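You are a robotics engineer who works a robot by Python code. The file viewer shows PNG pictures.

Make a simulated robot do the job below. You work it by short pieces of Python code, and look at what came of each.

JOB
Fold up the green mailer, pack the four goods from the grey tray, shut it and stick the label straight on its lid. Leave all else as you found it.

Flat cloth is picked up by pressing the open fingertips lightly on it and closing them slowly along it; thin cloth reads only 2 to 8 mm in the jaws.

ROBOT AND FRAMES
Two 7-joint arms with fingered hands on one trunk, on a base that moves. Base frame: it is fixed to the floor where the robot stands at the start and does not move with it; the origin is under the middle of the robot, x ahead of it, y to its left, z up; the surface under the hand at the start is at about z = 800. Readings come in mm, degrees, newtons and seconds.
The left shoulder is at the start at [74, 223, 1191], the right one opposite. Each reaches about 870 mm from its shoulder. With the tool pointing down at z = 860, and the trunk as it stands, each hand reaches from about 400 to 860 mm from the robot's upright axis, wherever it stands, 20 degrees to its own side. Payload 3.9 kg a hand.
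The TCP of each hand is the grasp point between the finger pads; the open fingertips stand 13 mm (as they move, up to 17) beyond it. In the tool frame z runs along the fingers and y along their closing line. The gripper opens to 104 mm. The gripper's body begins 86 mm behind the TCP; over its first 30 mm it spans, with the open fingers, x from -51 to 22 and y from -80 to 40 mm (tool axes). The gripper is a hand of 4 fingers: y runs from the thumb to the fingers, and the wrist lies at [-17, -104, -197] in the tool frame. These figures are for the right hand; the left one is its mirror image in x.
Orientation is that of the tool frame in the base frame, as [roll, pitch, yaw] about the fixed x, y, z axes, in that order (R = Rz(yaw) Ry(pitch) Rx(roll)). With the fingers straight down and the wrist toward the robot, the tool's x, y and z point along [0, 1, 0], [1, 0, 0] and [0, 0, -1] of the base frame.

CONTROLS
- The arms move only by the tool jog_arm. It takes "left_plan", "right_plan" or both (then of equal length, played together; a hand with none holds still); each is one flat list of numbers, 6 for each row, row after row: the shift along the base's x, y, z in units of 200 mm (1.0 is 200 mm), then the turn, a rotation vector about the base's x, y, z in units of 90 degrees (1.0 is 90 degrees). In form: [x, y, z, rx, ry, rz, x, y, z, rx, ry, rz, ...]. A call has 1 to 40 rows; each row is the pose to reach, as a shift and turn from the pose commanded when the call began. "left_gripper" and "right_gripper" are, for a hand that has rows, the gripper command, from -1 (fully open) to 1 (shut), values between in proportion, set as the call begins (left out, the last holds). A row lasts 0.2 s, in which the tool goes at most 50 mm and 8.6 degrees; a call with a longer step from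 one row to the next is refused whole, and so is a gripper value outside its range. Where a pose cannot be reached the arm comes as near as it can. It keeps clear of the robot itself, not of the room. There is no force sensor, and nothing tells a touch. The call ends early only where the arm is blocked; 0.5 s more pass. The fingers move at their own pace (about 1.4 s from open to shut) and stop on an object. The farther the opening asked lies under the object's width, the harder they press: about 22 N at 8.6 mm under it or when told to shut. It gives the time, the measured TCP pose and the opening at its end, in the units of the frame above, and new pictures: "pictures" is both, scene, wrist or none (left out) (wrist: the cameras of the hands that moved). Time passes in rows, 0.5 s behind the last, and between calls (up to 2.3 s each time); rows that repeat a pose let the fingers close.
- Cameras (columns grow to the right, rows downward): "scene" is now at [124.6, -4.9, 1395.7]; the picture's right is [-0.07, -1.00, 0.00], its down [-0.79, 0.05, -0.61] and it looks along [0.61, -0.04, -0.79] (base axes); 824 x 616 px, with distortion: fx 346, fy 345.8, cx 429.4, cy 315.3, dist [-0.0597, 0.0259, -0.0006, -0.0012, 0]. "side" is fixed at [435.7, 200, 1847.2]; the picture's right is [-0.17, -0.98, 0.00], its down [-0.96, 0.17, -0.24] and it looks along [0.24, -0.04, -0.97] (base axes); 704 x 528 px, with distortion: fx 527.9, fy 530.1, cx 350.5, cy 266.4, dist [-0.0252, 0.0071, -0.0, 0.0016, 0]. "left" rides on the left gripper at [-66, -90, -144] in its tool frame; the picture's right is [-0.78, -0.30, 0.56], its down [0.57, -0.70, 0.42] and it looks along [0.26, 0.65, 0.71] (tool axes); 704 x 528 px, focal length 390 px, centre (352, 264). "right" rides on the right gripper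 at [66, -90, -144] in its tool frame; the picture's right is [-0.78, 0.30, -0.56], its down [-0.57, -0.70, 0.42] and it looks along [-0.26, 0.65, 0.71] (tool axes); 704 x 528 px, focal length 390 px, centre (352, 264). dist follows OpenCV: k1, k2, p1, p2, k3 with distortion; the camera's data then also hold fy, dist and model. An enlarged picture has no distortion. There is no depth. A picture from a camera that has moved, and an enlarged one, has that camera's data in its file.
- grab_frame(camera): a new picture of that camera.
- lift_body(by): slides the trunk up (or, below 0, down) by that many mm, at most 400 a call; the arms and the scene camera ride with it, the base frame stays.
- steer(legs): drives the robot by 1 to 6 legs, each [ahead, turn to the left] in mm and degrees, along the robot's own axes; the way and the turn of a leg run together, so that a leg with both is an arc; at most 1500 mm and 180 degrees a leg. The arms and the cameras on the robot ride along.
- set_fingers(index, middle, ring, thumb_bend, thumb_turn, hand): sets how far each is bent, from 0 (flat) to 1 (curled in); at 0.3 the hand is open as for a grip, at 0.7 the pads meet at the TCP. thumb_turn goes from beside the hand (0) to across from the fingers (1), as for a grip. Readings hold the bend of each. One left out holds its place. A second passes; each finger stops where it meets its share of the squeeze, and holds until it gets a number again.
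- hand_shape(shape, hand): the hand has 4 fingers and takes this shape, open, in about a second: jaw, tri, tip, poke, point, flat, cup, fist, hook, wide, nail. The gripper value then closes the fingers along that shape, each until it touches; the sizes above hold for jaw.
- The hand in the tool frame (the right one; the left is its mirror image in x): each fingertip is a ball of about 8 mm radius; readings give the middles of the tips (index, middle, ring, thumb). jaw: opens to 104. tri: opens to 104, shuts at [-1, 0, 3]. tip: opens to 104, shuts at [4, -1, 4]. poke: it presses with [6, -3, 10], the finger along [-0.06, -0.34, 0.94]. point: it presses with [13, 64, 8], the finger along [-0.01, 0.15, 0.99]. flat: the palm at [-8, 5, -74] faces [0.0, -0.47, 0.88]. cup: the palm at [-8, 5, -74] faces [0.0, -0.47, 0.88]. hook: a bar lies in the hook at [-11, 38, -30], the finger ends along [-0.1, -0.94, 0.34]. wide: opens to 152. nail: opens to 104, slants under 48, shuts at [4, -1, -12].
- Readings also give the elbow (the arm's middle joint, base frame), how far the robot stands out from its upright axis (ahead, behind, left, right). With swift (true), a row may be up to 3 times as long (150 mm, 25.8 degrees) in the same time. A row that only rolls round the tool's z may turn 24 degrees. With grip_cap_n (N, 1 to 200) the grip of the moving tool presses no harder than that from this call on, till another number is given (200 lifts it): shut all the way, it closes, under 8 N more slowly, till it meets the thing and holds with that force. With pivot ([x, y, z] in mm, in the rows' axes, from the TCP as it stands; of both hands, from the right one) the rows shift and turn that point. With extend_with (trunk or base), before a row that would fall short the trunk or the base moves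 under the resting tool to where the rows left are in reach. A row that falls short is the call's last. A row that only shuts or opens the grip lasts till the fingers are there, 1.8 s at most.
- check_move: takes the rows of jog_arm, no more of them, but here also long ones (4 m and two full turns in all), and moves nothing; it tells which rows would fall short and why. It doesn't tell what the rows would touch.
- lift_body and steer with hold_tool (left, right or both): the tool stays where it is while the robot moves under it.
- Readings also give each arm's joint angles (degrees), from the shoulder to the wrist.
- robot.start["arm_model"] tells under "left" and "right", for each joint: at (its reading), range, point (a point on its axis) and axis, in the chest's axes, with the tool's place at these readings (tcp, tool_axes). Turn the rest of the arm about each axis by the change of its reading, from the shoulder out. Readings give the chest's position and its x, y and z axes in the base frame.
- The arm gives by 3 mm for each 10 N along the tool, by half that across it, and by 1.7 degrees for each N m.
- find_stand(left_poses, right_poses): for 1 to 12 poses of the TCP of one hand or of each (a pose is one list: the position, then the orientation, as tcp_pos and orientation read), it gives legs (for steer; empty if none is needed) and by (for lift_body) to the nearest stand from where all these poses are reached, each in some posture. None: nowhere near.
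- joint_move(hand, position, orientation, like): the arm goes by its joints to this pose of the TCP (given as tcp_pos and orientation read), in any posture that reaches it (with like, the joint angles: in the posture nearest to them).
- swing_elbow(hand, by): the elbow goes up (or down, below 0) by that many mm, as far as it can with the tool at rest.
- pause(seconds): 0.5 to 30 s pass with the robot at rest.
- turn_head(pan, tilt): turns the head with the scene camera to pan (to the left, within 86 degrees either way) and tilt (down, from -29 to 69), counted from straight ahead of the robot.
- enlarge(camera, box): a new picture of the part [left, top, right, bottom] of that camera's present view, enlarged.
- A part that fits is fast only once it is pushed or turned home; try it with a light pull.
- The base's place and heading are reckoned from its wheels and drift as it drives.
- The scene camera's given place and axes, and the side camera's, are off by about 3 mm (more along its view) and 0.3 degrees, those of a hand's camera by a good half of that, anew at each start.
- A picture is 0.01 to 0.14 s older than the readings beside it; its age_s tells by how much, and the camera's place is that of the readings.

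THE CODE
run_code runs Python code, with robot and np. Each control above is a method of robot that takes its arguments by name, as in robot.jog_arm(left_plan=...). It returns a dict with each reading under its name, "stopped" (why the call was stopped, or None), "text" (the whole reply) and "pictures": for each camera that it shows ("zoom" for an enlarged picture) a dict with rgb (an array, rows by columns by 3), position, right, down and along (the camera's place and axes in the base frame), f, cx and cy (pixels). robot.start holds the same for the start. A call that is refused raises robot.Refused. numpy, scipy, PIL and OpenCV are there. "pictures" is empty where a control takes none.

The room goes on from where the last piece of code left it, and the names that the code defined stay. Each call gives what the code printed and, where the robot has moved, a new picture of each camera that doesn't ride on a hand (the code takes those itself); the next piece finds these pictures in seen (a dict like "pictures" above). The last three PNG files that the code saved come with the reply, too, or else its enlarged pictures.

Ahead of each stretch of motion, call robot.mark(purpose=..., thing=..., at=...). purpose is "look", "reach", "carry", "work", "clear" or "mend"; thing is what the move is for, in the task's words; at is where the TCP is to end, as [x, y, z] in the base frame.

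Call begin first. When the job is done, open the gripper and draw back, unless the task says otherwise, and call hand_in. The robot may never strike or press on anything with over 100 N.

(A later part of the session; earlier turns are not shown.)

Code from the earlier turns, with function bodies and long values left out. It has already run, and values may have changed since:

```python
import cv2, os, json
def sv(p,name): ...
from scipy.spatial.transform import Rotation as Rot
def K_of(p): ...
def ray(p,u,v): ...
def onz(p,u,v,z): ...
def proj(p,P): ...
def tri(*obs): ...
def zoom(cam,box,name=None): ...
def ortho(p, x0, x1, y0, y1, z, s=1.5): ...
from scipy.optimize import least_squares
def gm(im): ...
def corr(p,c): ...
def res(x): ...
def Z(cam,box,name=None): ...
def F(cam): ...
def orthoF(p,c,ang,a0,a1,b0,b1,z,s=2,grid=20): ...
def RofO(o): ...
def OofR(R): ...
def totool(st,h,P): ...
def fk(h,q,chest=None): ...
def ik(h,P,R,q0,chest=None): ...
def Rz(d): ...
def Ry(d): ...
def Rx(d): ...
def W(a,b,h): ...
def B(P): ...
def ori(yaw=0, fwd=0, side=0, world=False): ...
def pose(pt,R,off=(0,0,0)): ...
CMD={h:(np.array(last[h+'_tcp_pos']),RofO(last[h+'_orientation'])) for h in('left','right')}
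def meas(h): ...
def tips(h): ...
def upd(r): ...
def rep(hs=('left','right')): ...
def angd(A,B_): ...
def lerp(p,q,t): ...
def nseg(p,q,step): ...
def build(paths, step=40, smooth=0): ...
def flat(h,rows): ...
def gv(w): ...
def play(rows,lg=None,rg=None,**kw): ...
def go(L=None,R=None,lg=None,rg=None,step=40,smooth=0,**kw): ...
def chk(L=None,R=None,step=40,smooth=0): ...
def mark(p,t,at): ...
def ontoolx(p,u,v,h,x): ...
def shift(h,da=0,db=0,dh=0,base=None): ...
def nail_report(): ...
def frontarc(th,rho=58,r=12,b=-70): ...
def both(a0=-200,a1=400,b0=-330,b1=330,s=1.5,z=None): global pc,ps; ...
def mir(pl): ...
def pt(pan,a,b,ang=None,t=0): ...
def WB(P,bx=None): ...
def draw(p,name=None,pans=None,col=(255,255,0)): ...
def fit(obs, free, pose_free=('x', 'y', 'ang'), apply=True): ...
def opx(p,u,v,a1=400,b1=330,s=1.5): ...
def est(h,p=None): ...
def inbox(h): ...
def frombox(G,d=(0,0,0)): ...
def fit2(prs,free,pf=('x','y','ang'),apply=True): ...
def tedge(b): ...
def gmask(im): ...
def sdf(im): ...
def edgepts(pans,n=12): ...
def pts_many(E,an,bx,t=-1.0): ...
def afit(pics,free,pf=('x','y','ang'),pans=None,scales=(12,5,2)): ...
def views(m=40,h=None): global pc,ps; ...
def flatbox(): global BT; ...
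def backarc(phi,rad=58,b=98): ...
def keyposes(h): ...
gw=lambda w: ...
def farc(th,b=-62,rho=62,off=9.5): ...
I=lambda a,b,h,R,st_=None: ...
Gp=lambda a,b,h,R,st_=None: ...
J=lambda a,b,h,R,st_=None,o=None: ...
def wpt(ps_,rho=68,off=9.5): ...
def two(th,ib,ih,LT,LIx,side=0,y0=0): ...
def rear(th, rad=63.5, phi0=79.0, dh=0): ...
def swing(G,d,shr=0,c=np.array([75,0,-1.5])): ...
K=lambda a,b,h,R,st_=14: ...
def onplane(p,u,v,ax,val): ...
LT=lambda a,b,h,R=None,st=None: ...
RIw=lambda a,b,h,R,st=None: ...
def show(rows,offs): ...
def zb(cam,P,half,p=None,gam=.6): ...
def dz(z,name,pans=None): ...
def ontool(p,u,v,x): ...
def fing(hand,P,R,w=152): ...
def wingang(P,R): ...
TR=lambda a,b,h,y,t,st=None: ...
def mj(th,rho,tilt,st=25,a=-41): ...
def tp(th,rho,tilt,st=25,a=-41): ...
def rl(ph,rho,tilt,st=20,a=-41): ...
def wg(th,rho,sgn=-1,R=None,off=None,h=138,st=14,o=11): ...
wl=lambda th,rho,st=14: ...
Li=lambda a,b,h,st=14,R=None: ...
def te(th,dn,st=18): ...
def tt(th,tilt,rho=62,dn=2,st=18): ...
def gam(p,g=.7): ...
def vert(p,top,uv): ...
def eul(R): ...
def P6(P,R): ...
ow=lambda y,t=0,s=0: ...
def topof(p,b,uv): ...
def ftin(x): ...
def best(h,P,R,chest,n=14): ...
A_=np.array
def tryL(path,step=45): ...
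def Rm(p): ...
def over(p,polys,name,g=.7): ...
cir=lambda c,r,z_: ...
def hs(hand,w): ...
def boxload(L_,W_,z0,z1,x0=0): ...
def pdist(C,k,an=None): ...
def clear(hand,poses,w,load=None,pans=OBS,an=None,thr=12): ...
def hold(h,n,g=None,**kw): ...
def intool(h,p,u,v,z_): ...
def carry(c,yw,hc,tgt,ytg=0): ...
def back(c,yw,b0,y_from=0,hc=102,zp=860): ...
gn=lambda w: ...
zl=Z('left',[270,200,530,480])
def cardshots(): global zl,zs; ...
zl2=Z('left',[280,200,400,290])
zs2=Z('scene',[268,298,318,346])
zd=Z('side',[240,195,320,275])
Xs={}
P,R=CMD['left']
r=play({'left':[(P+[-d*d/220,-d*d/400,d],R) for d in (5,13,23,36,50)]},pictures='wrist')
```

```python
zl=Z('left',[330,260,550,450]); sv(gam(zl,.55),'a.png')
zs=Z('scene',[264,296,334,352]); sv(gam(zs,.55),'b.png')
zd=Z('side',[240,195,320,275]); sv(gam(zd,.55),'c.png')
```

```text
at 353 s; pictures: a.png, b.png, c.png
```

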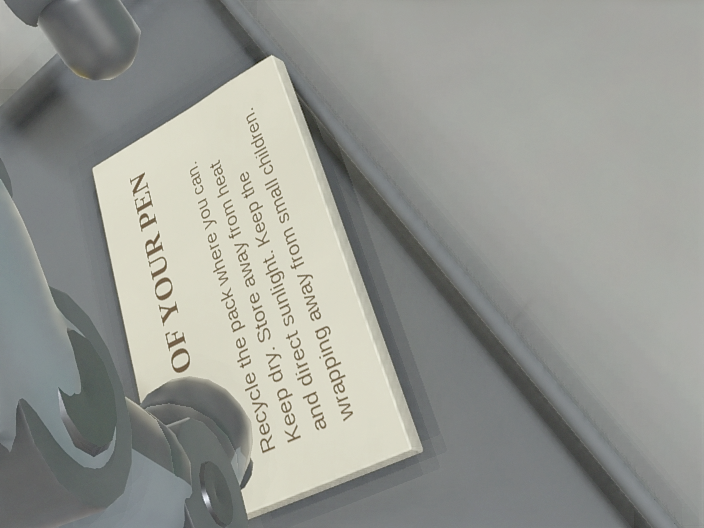

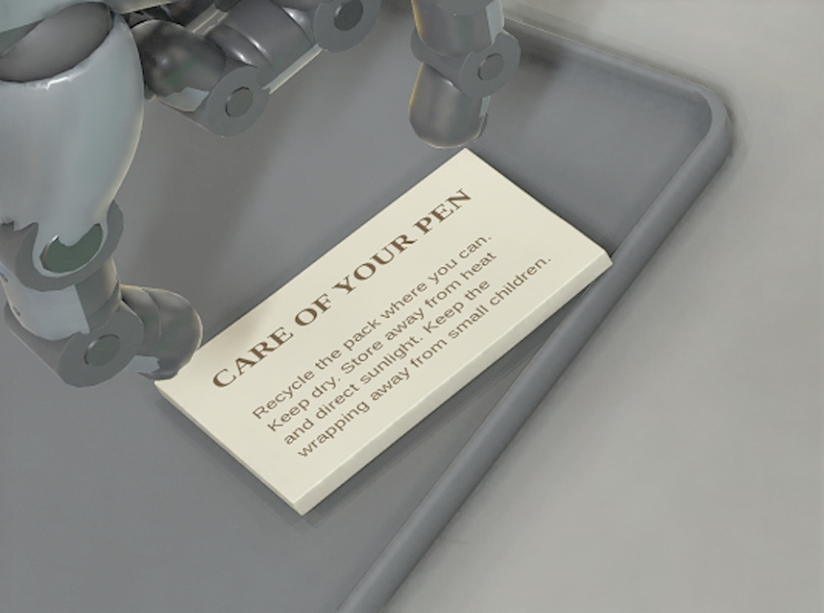

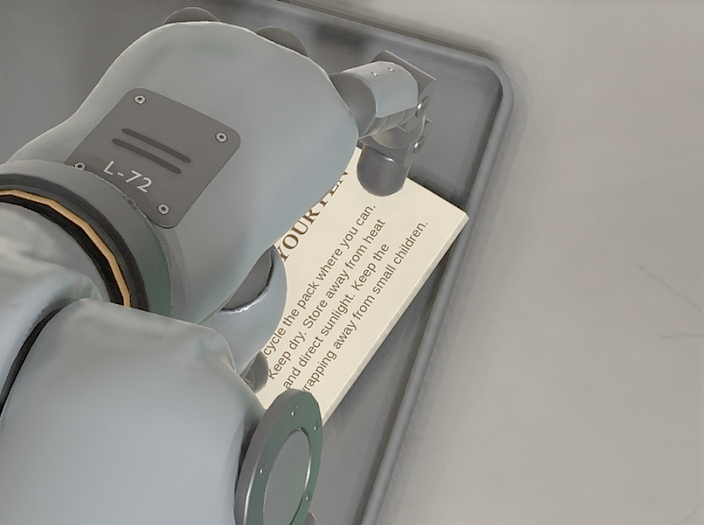

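```python
CL,CW=85.3,54.5
cor={'FL':(CL/2,CW/2),'FR':(CL/2,-CW/2),'NR':(-CL/2,-CW/2),'NL':(-CL/2,CW/2)}
def cardfit(obs,x0=None):
    def pts(x): 
        R_=Rot.from_euler('xyz',x[3:],degrees=True).as_matrix(); return {k:x[:3]+R_@A_([*v,0]) for k,v in cor.items()}
    def res(x):
        Q=pts(x); return np.concatenate([np.cross(Q[k]-ray(p,u,v)[0],ray(p,u,v)[1]) for p,k,u,v in obs])
    s=least_squares(res,A_([770,300,810,0,0,-40.]) if x0 is None else x0); print(s.x.round(1),'rms',np.sqrt((s.fun**2).sum()/len(obs)).round(2),{k:v.round(1).tolist() for k,v in pts(s.x).items()}); return s.x,pts(s.x)
oL_=[(zl,'FL',93,168),(zl,'FR',272,55),(zl,'NR',412,448)]
oS_=[(zs,'FL',465,148),(zs,'FR',607,253),(zs,'NR',300,502),(zs,'NL',154,381)]
cardfit(oS_); xc,Qc=cardfit(oL_+oS_)
```

```text
[ 7.779e+02  2.982e+02  8.035e+02 -4.600e+00 -3.000e-01 -4.280e+01] rms 0.39 {'FL': [827.7, 289.2, 801.6], 'FR': [790.7, 249.3, 806.0], 'NR': [728.1, 307.3, 805.5], 'NL': [765.1, 347.1, 801.1]}
[774.8 296.7 807.5  -5.2  -1.4 -43.4] rms 0.76 {'FL': [824.5, 287.1, 806.1], 'FR': [787.1, 247.7, 811.0], 'NR': [725.1, 306.3, 809.0], 'NL': [762.5, 345.7, 804.0]}
at 353 s; pictures: none, as the robot has not moved
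```

```python
P,R=meas('left'); T=tips('left')
za=zb('scene',T[3],14); zb_=zb('scene',T[0],14)
def grid(z,x,cy,cz,name):
    im=gam(z,.5).copy()
    for dy in range(-20,21,4):
        for dz_ in range(-16,17,4):
            uv=proj(z,[P+R@A_([x,cy+dy,cz+dz_])])[0]; cv2.circle(im,(int(uv[0]),int(uv[1])),5 if dy==0 and dz_==0 else 2,(255,0,0) if dy and dz_ else (0,0,255),-1)
    sv(im,name)
grid(za,0,-34.1,-1.1,'a.png'); grid(zb_,-10,30.4,-.7,'b.png')
z3=Z('left',[320,370,440,500]); sv(gam(z3,.5),'c.png')
```

```text
at 353 s; pictures: a.png, b.png, c.png
```

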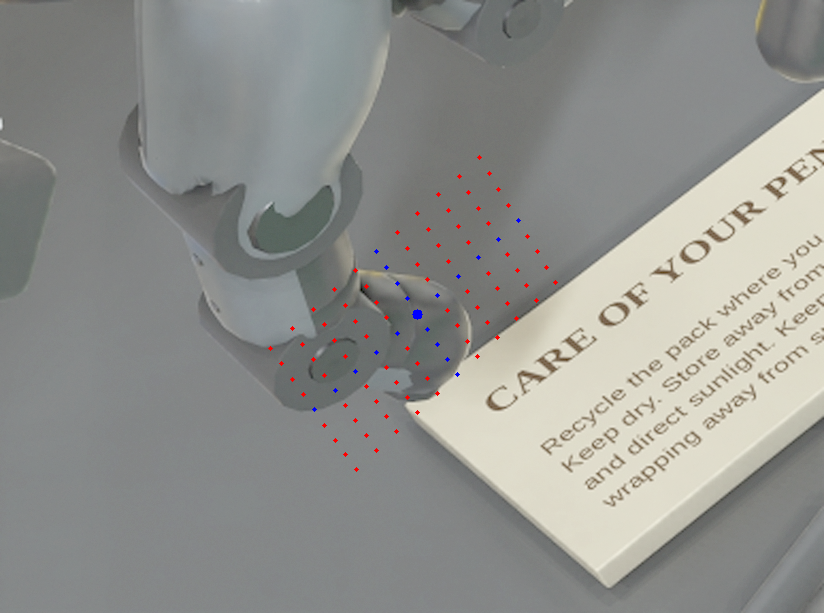

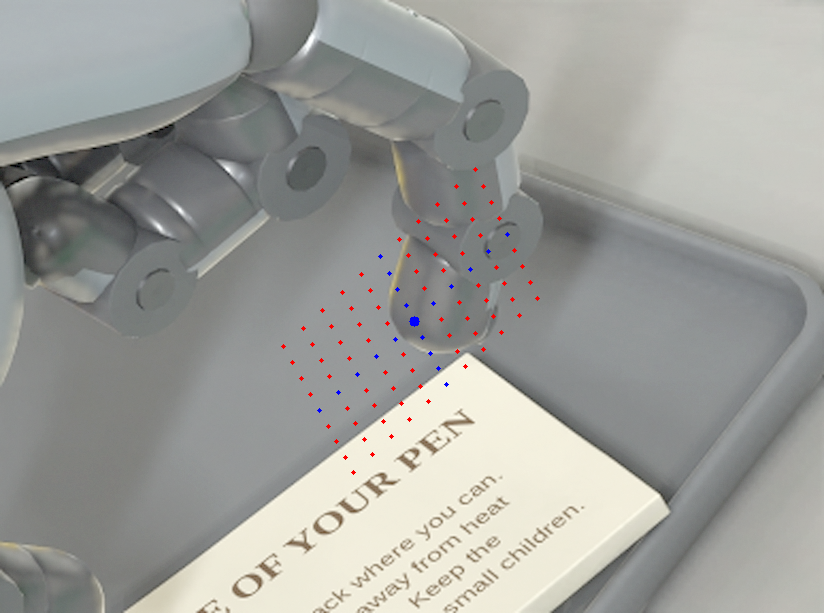

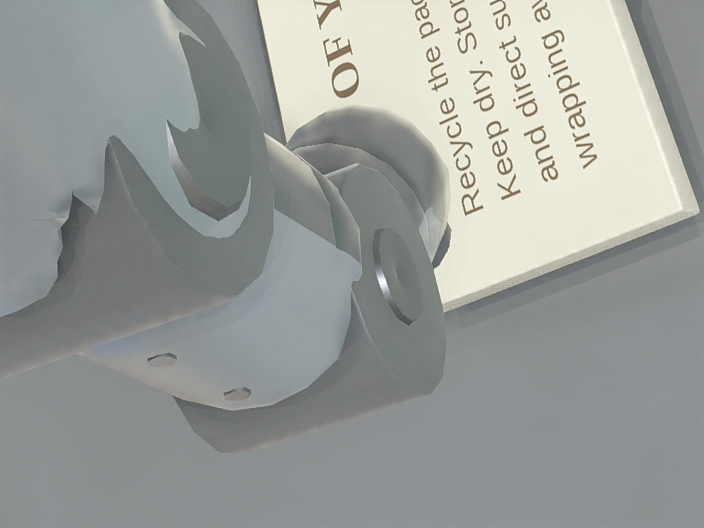

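```python
ul=A_([np.cos(np.radians(xc[5])),np.sin(np.radians(xc[5])),0]); uw=A_([-ul[1],ul[0],0])
Rn=ow(xc[5]+90+4.5,-3); NM=A_([-5,-1.8,10.5])
tg=A_([xc[0],xc[1],803.5])-5*ul
Pn=pose(tg,Rn,NM)[0]; print(Pn)
mark('mend','care card',Pn)
path=[(Pn+[0,0,34],ow(xc[5]+90-8,-2)),(Pn+[0,0,14],Rn,12)]
chk(L=path)
r=go(L=path,pictures='wrist'); rep(('left',)); print(r['left_fingertips'])
zl=Z('left',[250,200,550,480]); im=gam(zl,.55).copy()
for T in tips('left')[[0,3]]:
    uv=proj(zl,[T])[0]; rr=8*zl['f']/((T-zl['position'])@zl['along']); cv2.circle(im,(int(uv[0]),int(uv[1])),int(rr),(255,0,0),1)
uv=proj(zl,A_(list(Qc.values()))); cv2.polylines(im,[uv.round().astype(np.int32)],True,(0,0,255),1); sv(im,'a.png')
zs=Z('scene',[264,296,334,352]); sv(gam(zs,.55),'b.png')
```

```text
[768.76503971 305.08840703 813.89140539]
12 rows: every row is in reach
left fingertips at the last pose, as now bent (base frame): [[795.0, 325.0, 827.0], [759.0, 313.0, 876.0], [742.0, 322.0, 884.0], [747.0, 280.0, 830.0]]
t 356.1 stopped None
left tcp [767.7 307.9 827.9] box [145.8 416.3  27.9] meas-cmd(box) [-1.9  2.3  0. ] rot [0.2 0.1 0.7] w 63.2 [0.49, 0.93, 0.95, 0.4, 1.0]
   tips box [[167.8, 449.3, 27.2], [135.0, 418.4, 74.3], [115.8, 422.1, 82.3], [132.6, 379.2, 33.6]] q [25.0, 31.5, -35.6, 77.6, 5.8, -79.0, 86.5]
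[[-9.8, 38.5, -1.3], [11.0, -3.9, -46.2], [30.4, -7.2, -54.0], [0.1, -39.6, -3.7]]
at 356 s; pictures: scene, side, a.png, b.png
```

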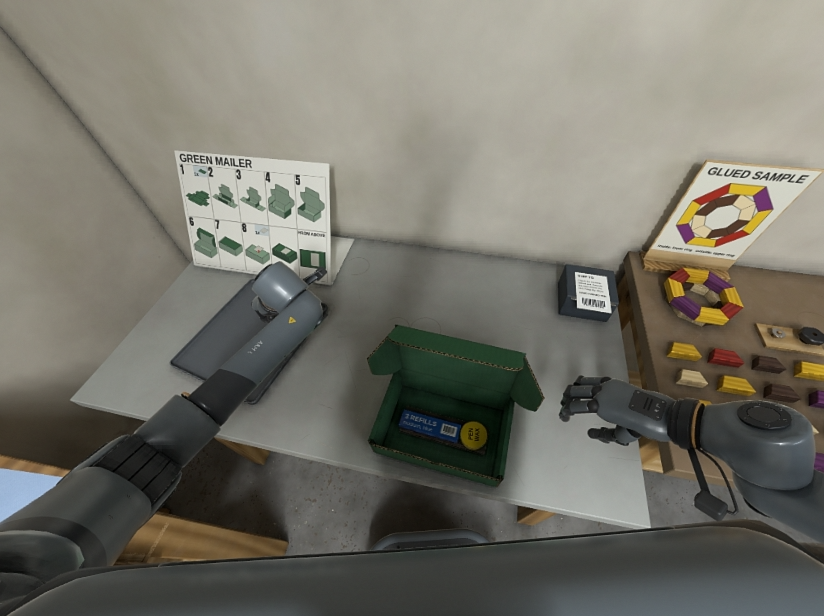

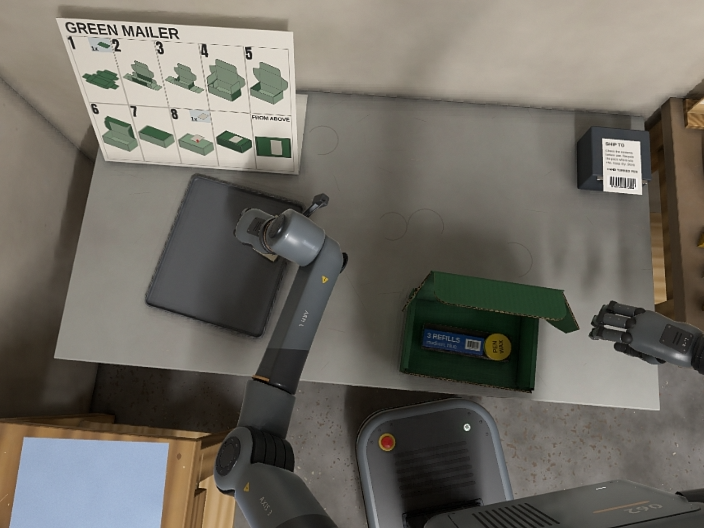

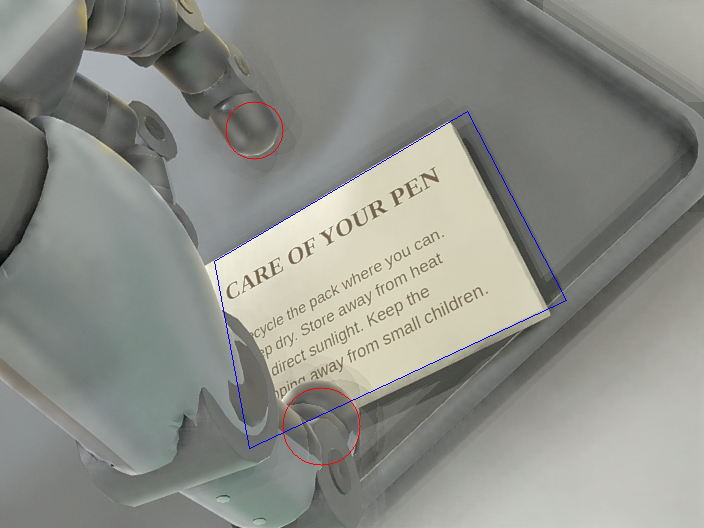

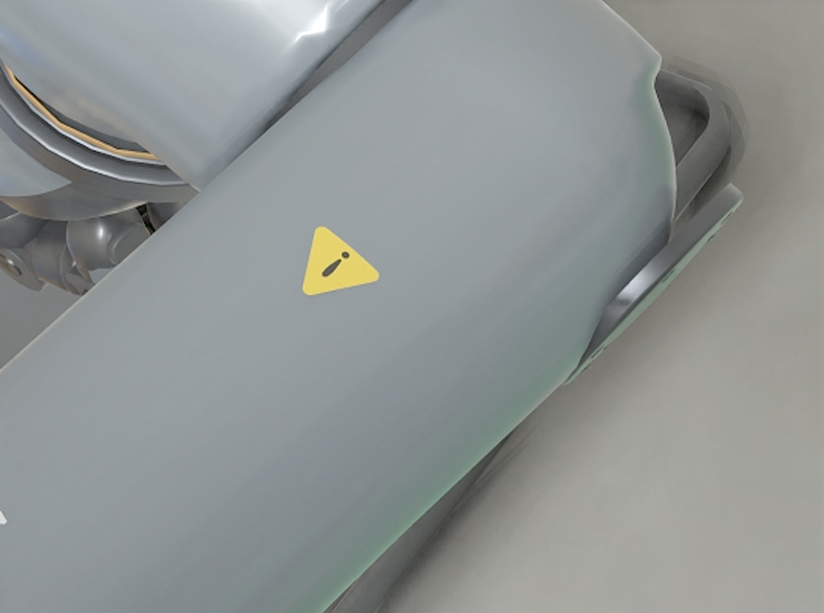

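```python
P,R=meas('left')
def lev(X):  # level frame under the tool: x along card, y across
    y=R[:,1].copy(); y[2]=0; y/=np.linalg.norm(y); x=A_([-y[1],y[0],0]); return A_([(X-P)@x,(X-P)@y,X[2]]).round(1)
for dz_ in (0,-2):
    print({k:lev(onz(zl,u,v,z_+dz_)).tolist() for k,u,v,z_ in (('FL',453,121,806),('NL',207,264,805.5),('FR',545,311,811),('Redge',367,403,809.5))})
print('tips',[lev(T).tolist() for T in tips('left')[[0,3]]])
print('rim crest',[lev(onz(zl,u,v,811.6)).tolist() for u,v in ((560,335),(480,405),(385,490))],'foot',[lev(onz(zl,u,v,802)).tolist() for u,v in ((640,215),(480,365),(370,460))])
z3=Z('left',[330,330,510,490]); sv(gam(z3,.5),'c.png')
```

```text
{'FL': [-53.2, 18.7, 806.0], 'NL': [29.3, 26.0, 805.5], 'FR': [-47.5, -35.2, 811.0], 'Redge': [-1.6, -32.7, 809.5]}
{'FL': [-53.1, 19.9, 804.0], 'NL': [30.5, 27.3, 803.5], 'FR': [-47.3, -34.6, 809.0], 'Redge': [-0.8, -32.1, 807.5]}
tips [[-9.8, 38.5, 827.2], [0.1, -39.4, 833.6]]
rim crest [[-47.6, -40.9, 811.6], [-25.7, -45.3, 811.6], [1.7, -50.9, 811.6]] foot [[-75.1, -25.1, 802.0], [-27.6, -35.7, 802.0], [6.3, -42.0, 802.0]]
at 356 s; pictures: c.png
```

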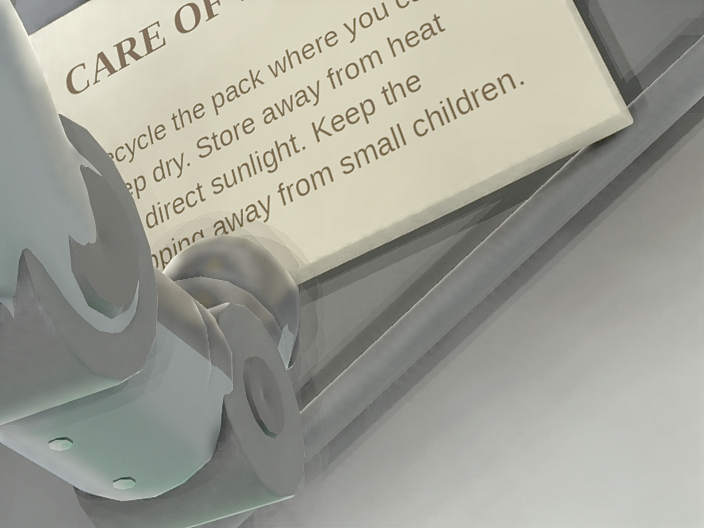

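```python
Pc,Rc=CMD['left']; TH=A_([0.1,-39.6,-3.7]); t0=Pc+Rc@TH; yv=Rc[:,1].copy(); yv[2]=0; yv/=np.linalg.norm(yv); yw=xc[5]+90+4.5
print(t0)
rows=[pose(np.r_[(t0+yv*dy)[:2],z_],ow(yw,tl),TH) for dy,z_,tl in ((0,826,-1),(0.5,819.5,0.8),(2.5,815.5,1.7),(7,813.3,1.7),(11,812.2,1.7))]
r=play({'left':rows},pictures='wrist'); rep(('left',)); print(r['left_fingertips'])
def cardL(name='a.png'):
    global zl
    zl=Z('left',[250,200,550,480]); im=gam(zl,.55).copy()
    for T in tips('left')[[0,3]]:
        uv=proj(zl,[T])[0]; rr=8*zl['f']/((T-zl['position'])@zl['along']); cv2.circle(im,(int(uv[0]),int(uv[1])),int(rr),(255,0,0),1)
    sv(im,name)
cardL(); z3=Z('left',[330,350,480,480]); sv(gam(z3,.5),'c.png')
```

```text
[743.97187941 274.52869634 833.65883854]
t 357.5 stopped None
left tcp [776.  314.4 812.7] box [151.6 425.1  12.7] meas-cmd(box) [-0.   0.5  3. ] rot [-0.3  0.2  0.7] w 63.0 [0.49, 0.93, 0.95, 0.4, 1.0]
   tips box [[173.6, 458.1, 14.9], [139.5, 424.1, 58.8], [120.1, 427.3, 66.5], [138.3, 386.6, 14.4]] q [25.5, 30.4, -38.0, 72.9, 1.2, -74.8, 89.7]
[[-9.8, 38.5, -1.3], [11.0, -3.9, -46.2], [30.4, -7.2, -54.0], [-0.3, -40.7, -2.6]]
at 358 s; pictures: scene, side, a.png, c.png
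```

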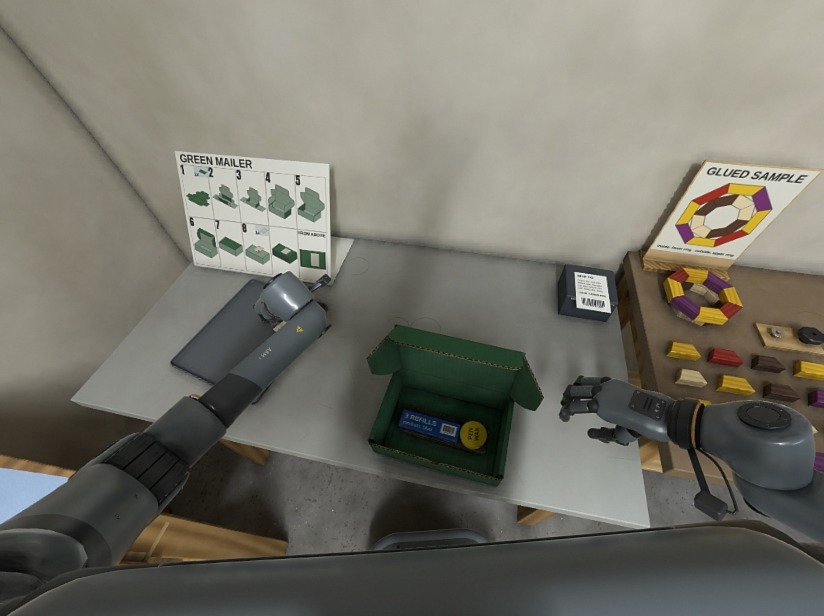

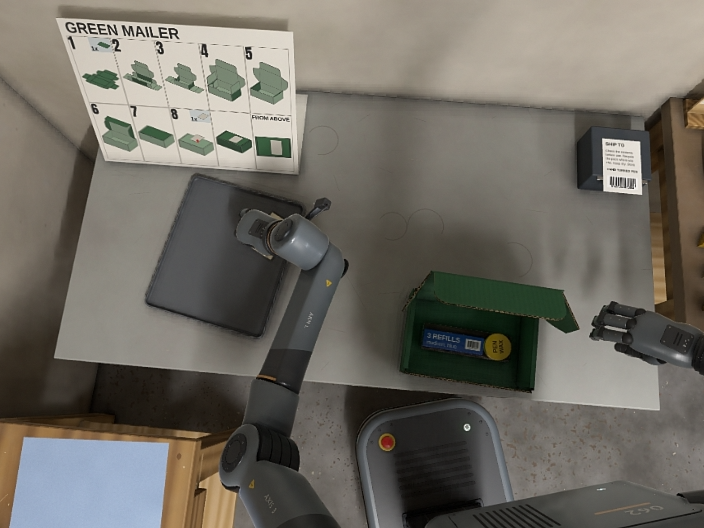

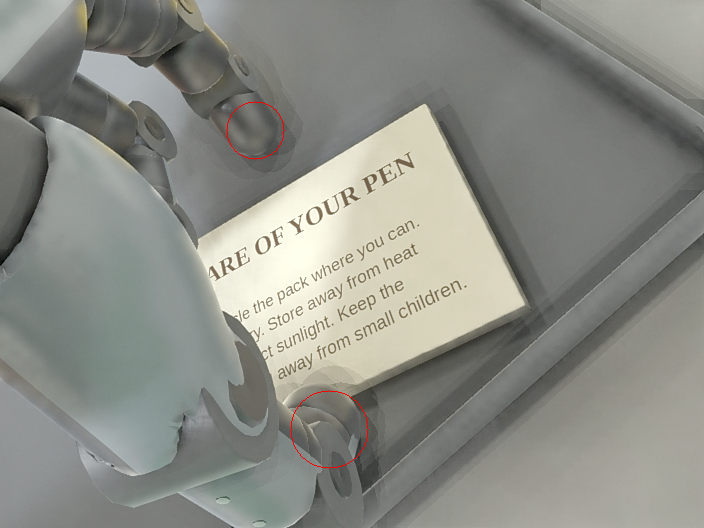

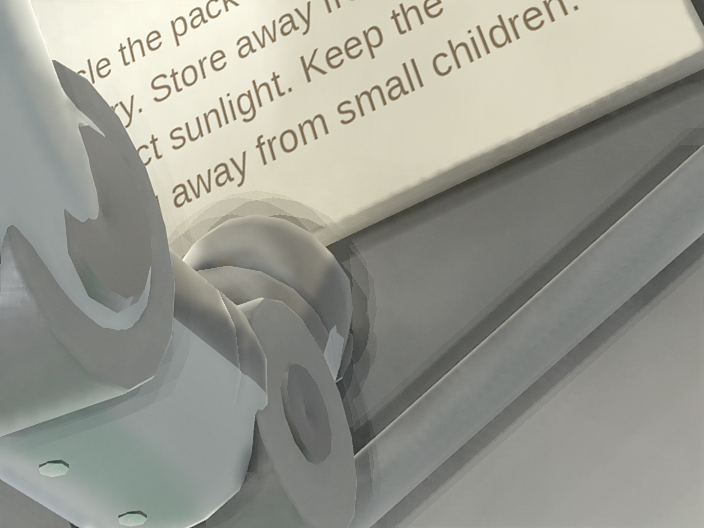

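```python
P,R=meas('left')
print({k:lev(onz(zl,u,v,806)).tolist() for k,u,v in (('FL',425,103),('Ledge',200,237),('FR',524,303),('Redge',352,391))})
Pc,Rc=CMD['left']
r=play({'left':[(Pc+[0,0,1.3],ow(yw,1.2))]*7},lg=1,grip_cap_n=5,pictures='wrist'); rep(('left',)); print(r['left_fingertips'])
cardL(); z3=Z('left',[290,260,440,460]); sv(gam(z3,.5),'c.png')
```

```text
{'FL': [-51.1, 20.0, 806.0], 'Ledge': [21.2, 26.5, 806.0], 'FR': [-46.1, -35.3, 806.0], 'Redge': [-4.5, -32.9, 806.0]}
t 359.4 stopped None
left tcp [776.3 316.  811. ] box [151.3 426.7  11. ] meas-cmd(box) [-0.3  2.1  0. ] rot [ 0.1 -0.1  0.7] w 18.0 [0.74, 0.93, 0.95, 0.5, 1.0]
   tips box [[162.4, 435.1, 23.2], [139.3, 425.7, 57.1], [119.9, 428.9, 64.8], [145.8, 407.1, 23.6]] q [25.3, 30.5, -38.0, 73.0, 1.1, -74.6, 89.7]
[[-7.6, 11.9, -11.9], [11.0, -3.9, -46.2], [30.4, -7.2, -54.0], [-1.3, -20.0, -13.1]]
at 360 s; pictures: scene, side, a.png, c.png
```

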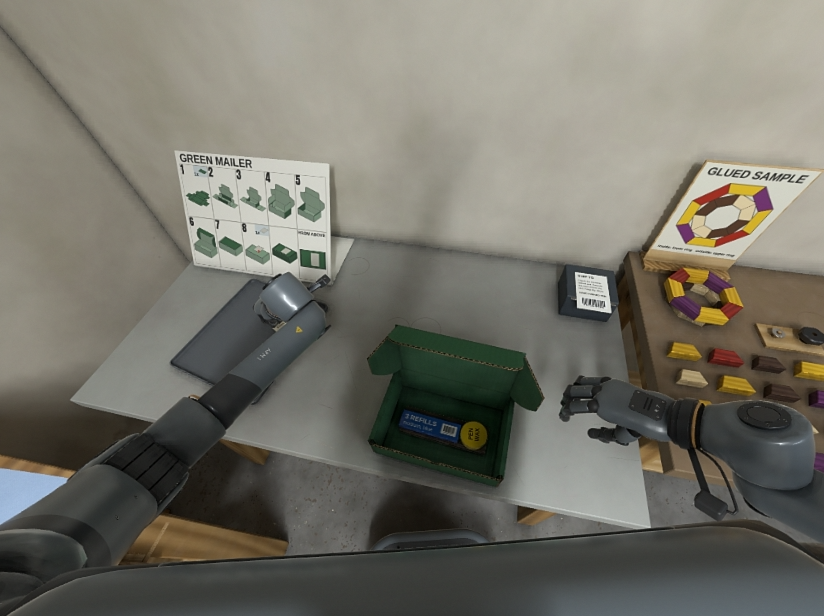

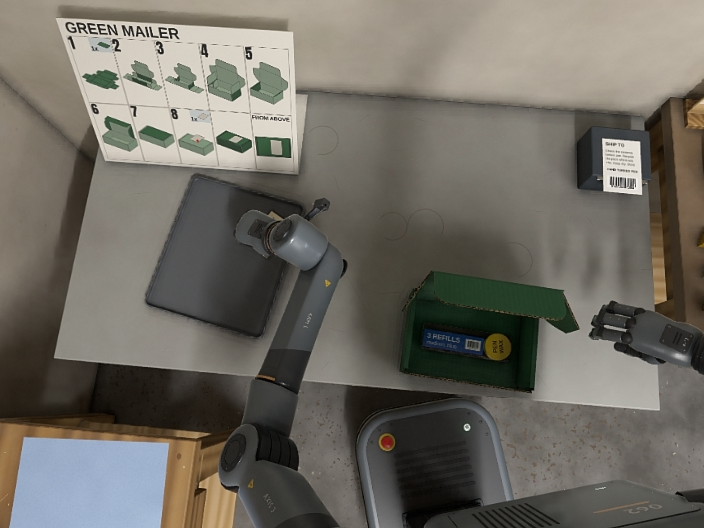

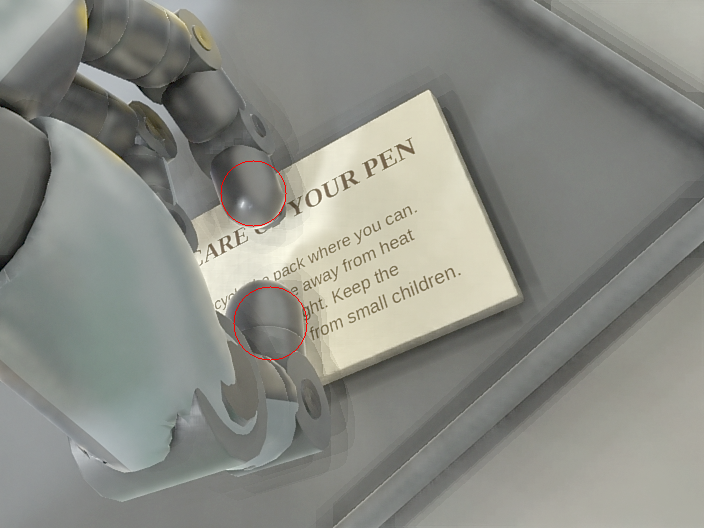

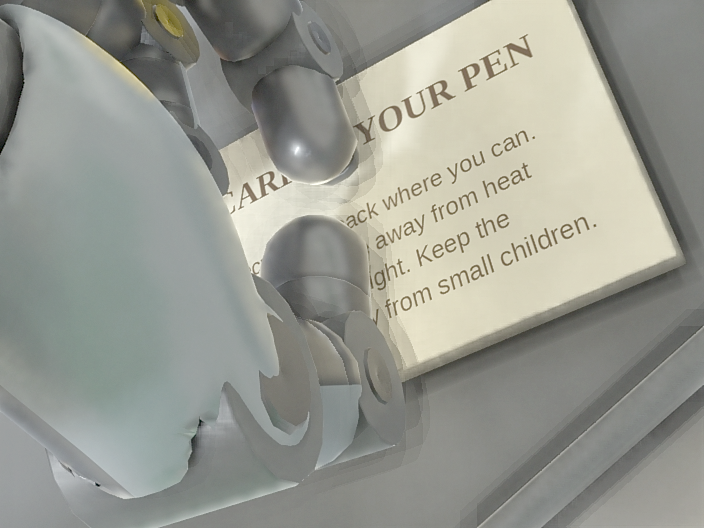

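```python
P,R=meas('left')
E={k:lev(onz(zl,u,v,806)) for k,u,v in (('FL',429,90),('Ledge',193,217),('FR',520,294),('Redge',322,378))}; print(E)
yl=np.interp(-8,[E['FL'][0],E['Ledge'][0]],[E['FL'][1],E['Ledge'][1]]); yr=np.interp(-1,[E['FR'][0],E['Redge'][0]],[E['FR'][1],E['Redge'][1]]); print(yl,yr,(yl+yr)/2)
Pc,Rc=CMD['left']; xv=A_([-yv[1],yv[0],0])
P2=Pc+yv*((yl+yr)/2+1.5)+xv*(-2.5)+[0,0,1]
r=play({'left':[(P2,ow(yw,1.0))]*6},lg=gn(54),pictures='wrist'); rep(('left',)); print(r['left_fingertips'])
cardL(); z3=Z('left',[290,260,440,460]); sv(gam(z3,.5),'c.png')
```

```text
{'FL': array([-53.9,  20.2, 806. ]), 'Ledge': array([ 20.1,  31.2, 806. ]), 'FR': array([-47. , -34.8, 806. ]), 'Redge': array([-2.00e-01, -2.85e+01,  8.06e+02])}
27.022972972972973 -28.607692307692307 -0.7923596673596673
t 361.2 stopped None
left tcp [778.1 315.1 811. ] box [153.3 426.4  11. ] meas-cmd(box) [-0.9  2.  -1. ] rot [ 0.2 -0.2  0.7] w 53.8 [0.56, 0.93, 0.95, 0.4, 1.0]
   tips box [[174.5, 455.4, 19.4], [141.3, 425.4, 57.1], [121.8, 428.6, 64.8], [140.8, 392.8, 18.8]] q [25.7, 30.2, -38.0, 72.6, 1.1, -74.6, 89.7]
[[-10.3, 34.6, -7.6], [11.0, -3.9, -46.2], [30.4, -7.2, -54.0], [0.6, -35.7, -8.6]]
at 361 s; pictures: scene, side, a.png, c.png
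```

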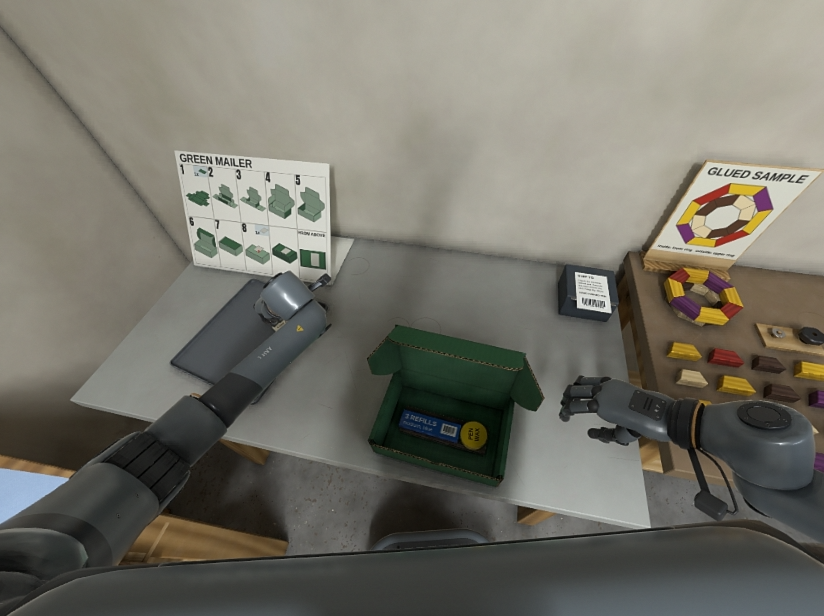

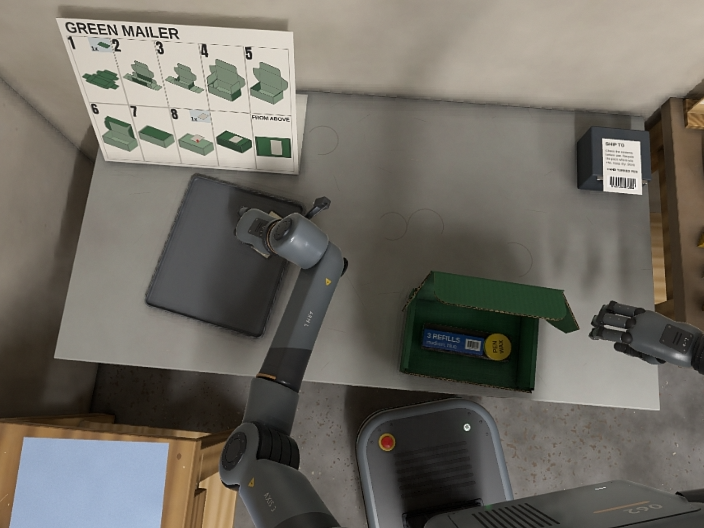

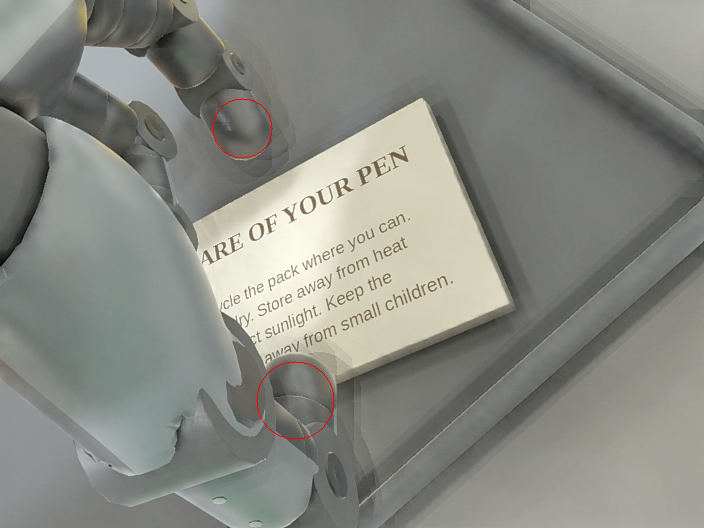

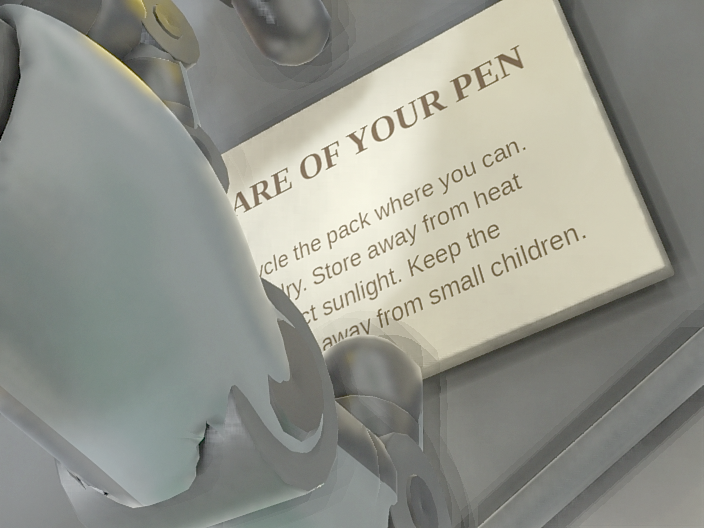

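```python
P,R=meas('left')
E={k:lev(onz(zl,u,v,806)) for k,u,v in (('FL',422,97),('Ledge',193,221),('FR',511,301),('Redge',336,376))}; print(E)
yl=np.interp(-10,[E['FL'][0],E['Ledge'][0]],[E['FL'][1],E['Ledge'][1]]); yr=np.interp(0,[E['FR'][0],E['Redge'][0]],[E['FR'][1],E['Redge'][1]]); print(yl,yr,(yl+yr)/2,[lev(T) for T in tips('left')[[0,3]]])
dy=float(np.clip((yl+yr)/2+0.7,-2,2))
Pc,Rc=CMD['left']
r=play({'left':[(Pc+yv*dy+[0,0,-d],ow(yw,0.6)) for d in (2.5,6,9)]},pictures='wrist'); rep(('left',)); print(r['left_fingertips'])
cardL(); z3=Z('left',[290,260,440,460]); sv(gam(z3,.5),'c.png')
```

```text
{'FL': array([-52.6,  19.3, 806. ]), 'Ledge': array([ 19.6,  29.7, 806. ]), 'FR': array([-45.6, -35.6, 806. ]), 'Redge': array([ -4.3, -30.3, 806. ])}
25.43628808864266 -30.3 -2.431855955678671 [array([-10.3,  34.4, 819.4]), array([ 6.000e-01, -3.590e+01,  8.188e+02])]
t 362.1 stopped None
left tcp [776.3 313.4 805.6] box [152.2 424.2   5.6] meas-cmd(box) [-1.4  1.5  2.6] rot [0.1 0.  0.6] w 53.5 [0.55, 0.93, 0.95, 0.4, 1.0]
   tips box [[173.4, 453.3, 13.6], [140.4, 423.7, 51.8], [121.0, 427.0, 59.6], [140.4, 391.0, 15.2]] q [25.7, 29.7, -38.1, 71.3, 1.5, -73.7, 89.6]
[[-10.3, 34.6, -7.6], [11.0, -3.9, -46.2], [30.4, -7.2, -54.0], [0.0, -35.1, -10.0]]
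at 362 s; pictures: scene, side, a.png, c.png
```

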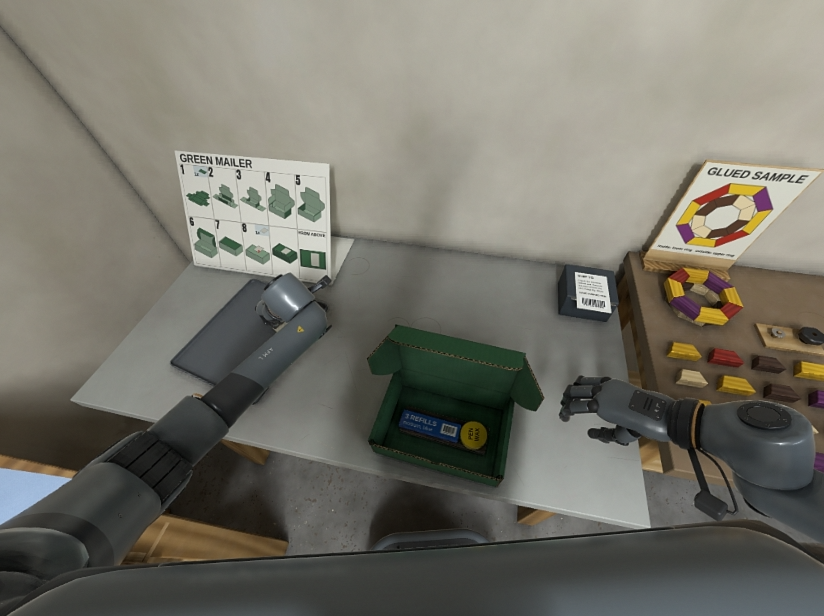

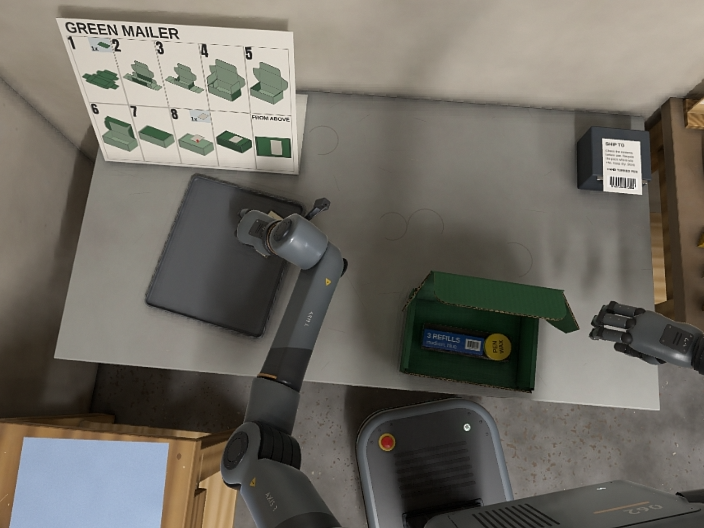

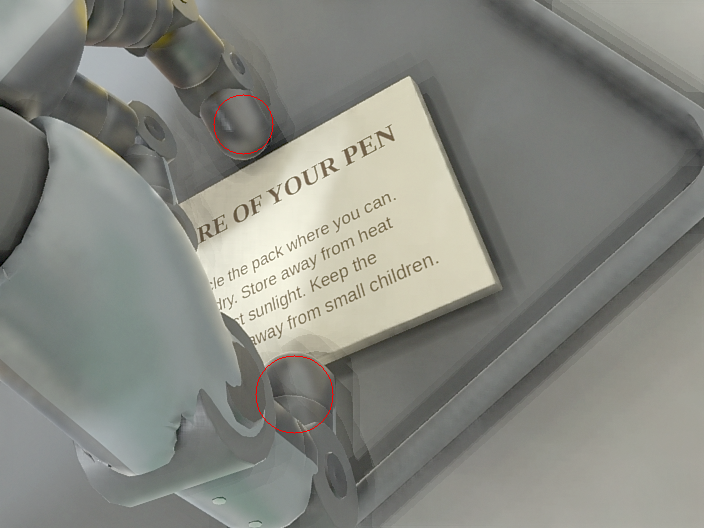

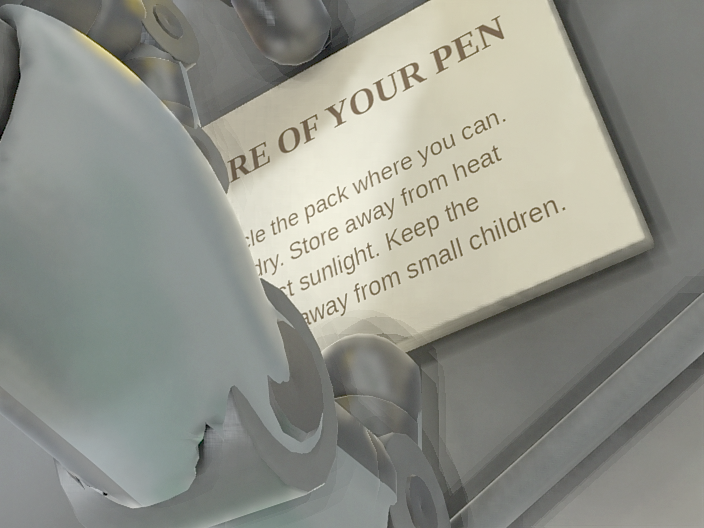

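```python
Pc,Rc=CMD['left']
r=play({'left':[(Pc+[0,0,-2.2],ow(yw,-1.4))]}); rep(('left',)); print(r['left_fingertips'])
hold('left',5,1,grip_cap_n=5); rep(('left',))
cardL(); z3=Z('left',[290,260,440,460]); sv(gam(z3,.5),'c.png')
```

```text
t 362.6 stopped None
left tcp [776.8 313.7 805.4] box [152.5 424.7   5.4] meas-cmd(box) [-1.1  1.9  4.6] rot [ 0.4 -0.7  0.7] w 53.5 [0.56, 0.93, 0.95, 0.4, 1.0]
   tips box [[173.8, 454.0, 12.7], [140.8, 425.2, 51.6], [121.4, 428.6, 59.3], [140.5, 390.2, 15.0]] q [26.0, 29.7, -37.3, 71.0, 3.1, -73.5, 88.6]
[[-10.3, 34.6, -7.6], [11.0, -3.9, -46.2], [30.4, -7.2, -54.0], [-0.2, -36.6, -9.2]]
t 364.0 w 50.0 [0.6, 0.98, 1.0, 0.4, 1.0] [[-9.5, 31.1, -11.4], [11.6, -3.3, -52.1], [29.3, -6.6, -61.7], [0.1, -32.9, -10.9]]
t 364.0 stopped None
left tcp [777.4 313.4 803. ] box [153.2 424.6   3. ] meas-cmd(box) [-0.4  1.8  2.2] rot [ 0.3 -0.1  0.7] w 50.0 [0.6, 0.98, 1.0, 0.4, 1.0]
   tips box [[172.6, 450.9, 13.8], [141.6, 426.2, 55.2], [123.9, 429.2, 64.9], [142.2, 393.8, 14.5]] q [26.2, 29.5, -37.4, 70.6, 3.4, -73.7, 88.2]
at 364 s; pictures: scene, side, a.png, c.png
```

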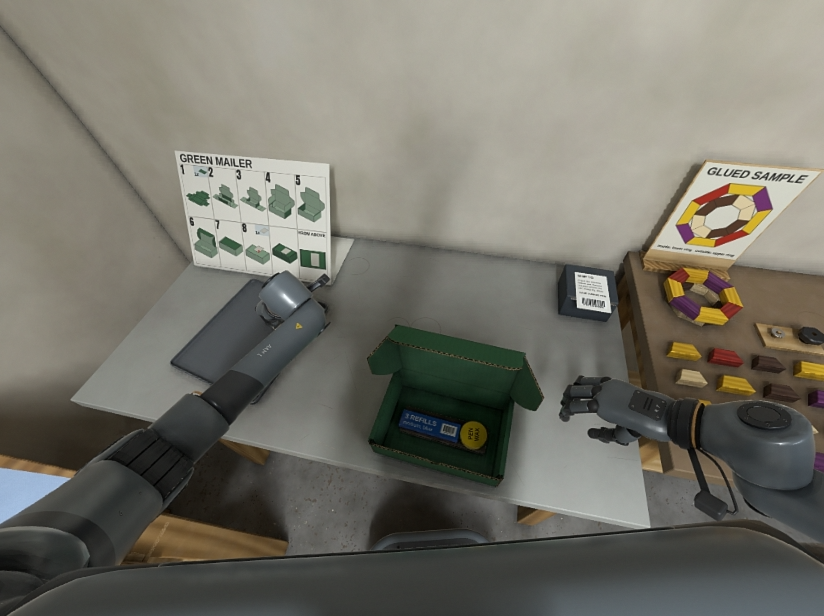

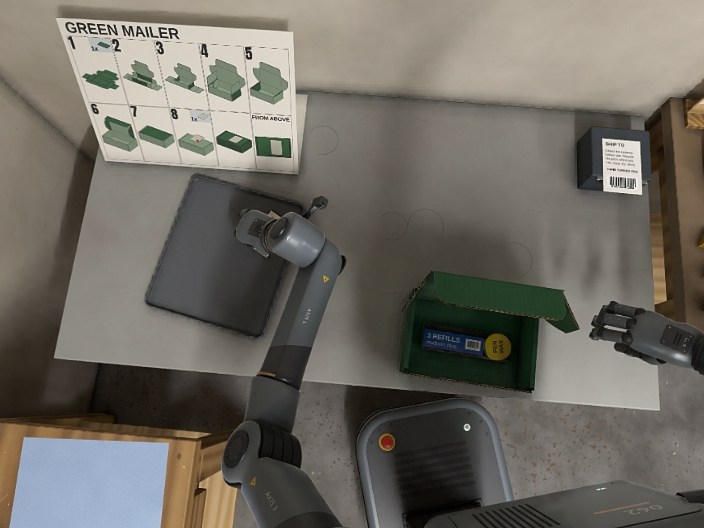

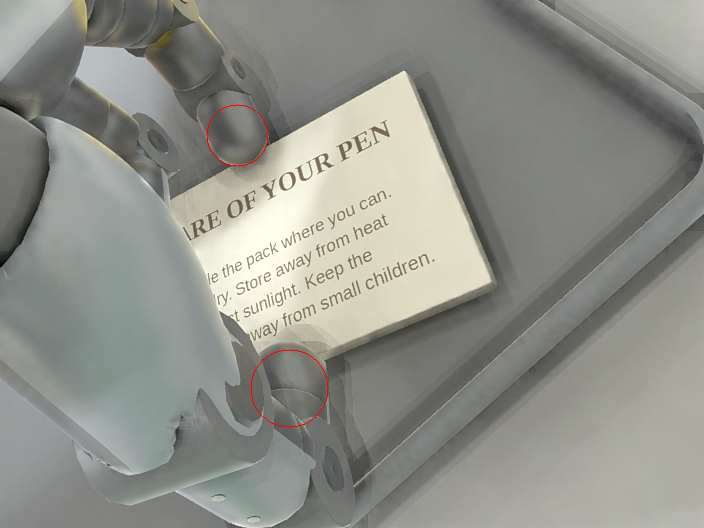

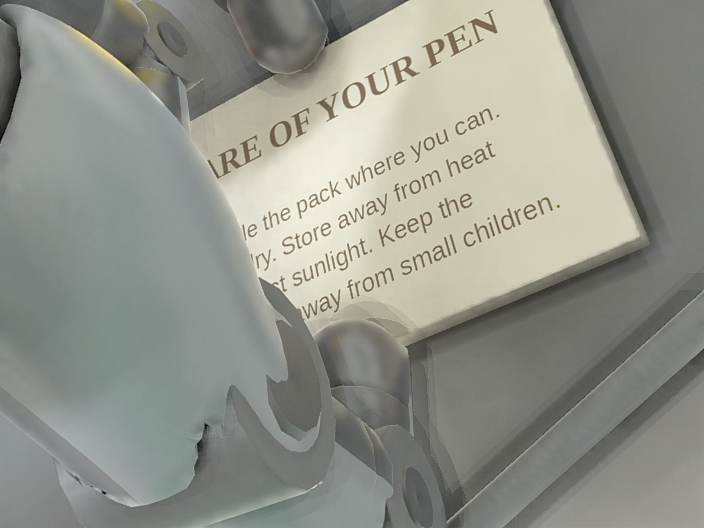

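```python
P,R=CMD['left']
mark('carry','care card',W(-5,20,34))
r=play({'left':[(P+[0,0,d],R) for d in (1.5,3.5,8,16,24,32)]},pictures='wrist'); rep(('left',)); print(r['left_fingertips'])
cardL(); z3=Z('right',[235,55,335,135]); sv(gam(z3,.6),'c.png')
```

```text
t 365.6 stopped None
left tcp [775.9 315.6 832.6] box [151.1 426.2  32.6] meas-cmd(box) [-2.5  3.4 -0.2] rot [0.2 0.1 0.7] w 50.5 [0.61, 1.0, 1.0, 0.4, 1.0]
   tips box [[170.5, 450.5, 43.2], [139.6, 428.0, 88.6], [122.2, 432.6, 94.6], [141.1, 394.5, 44.7]] q [25.7, 31.2, -35.2, 76.2, 4.4, -78.1, 86.0]
[[-10.2, 29.2, -11.3], [11.6, -3.4, -55.9], [29.6, -5.0, -61.8], [-1.1, -33.5, -11.3]]
at 366 s; pictures: scene, side, a.png, c.png
```

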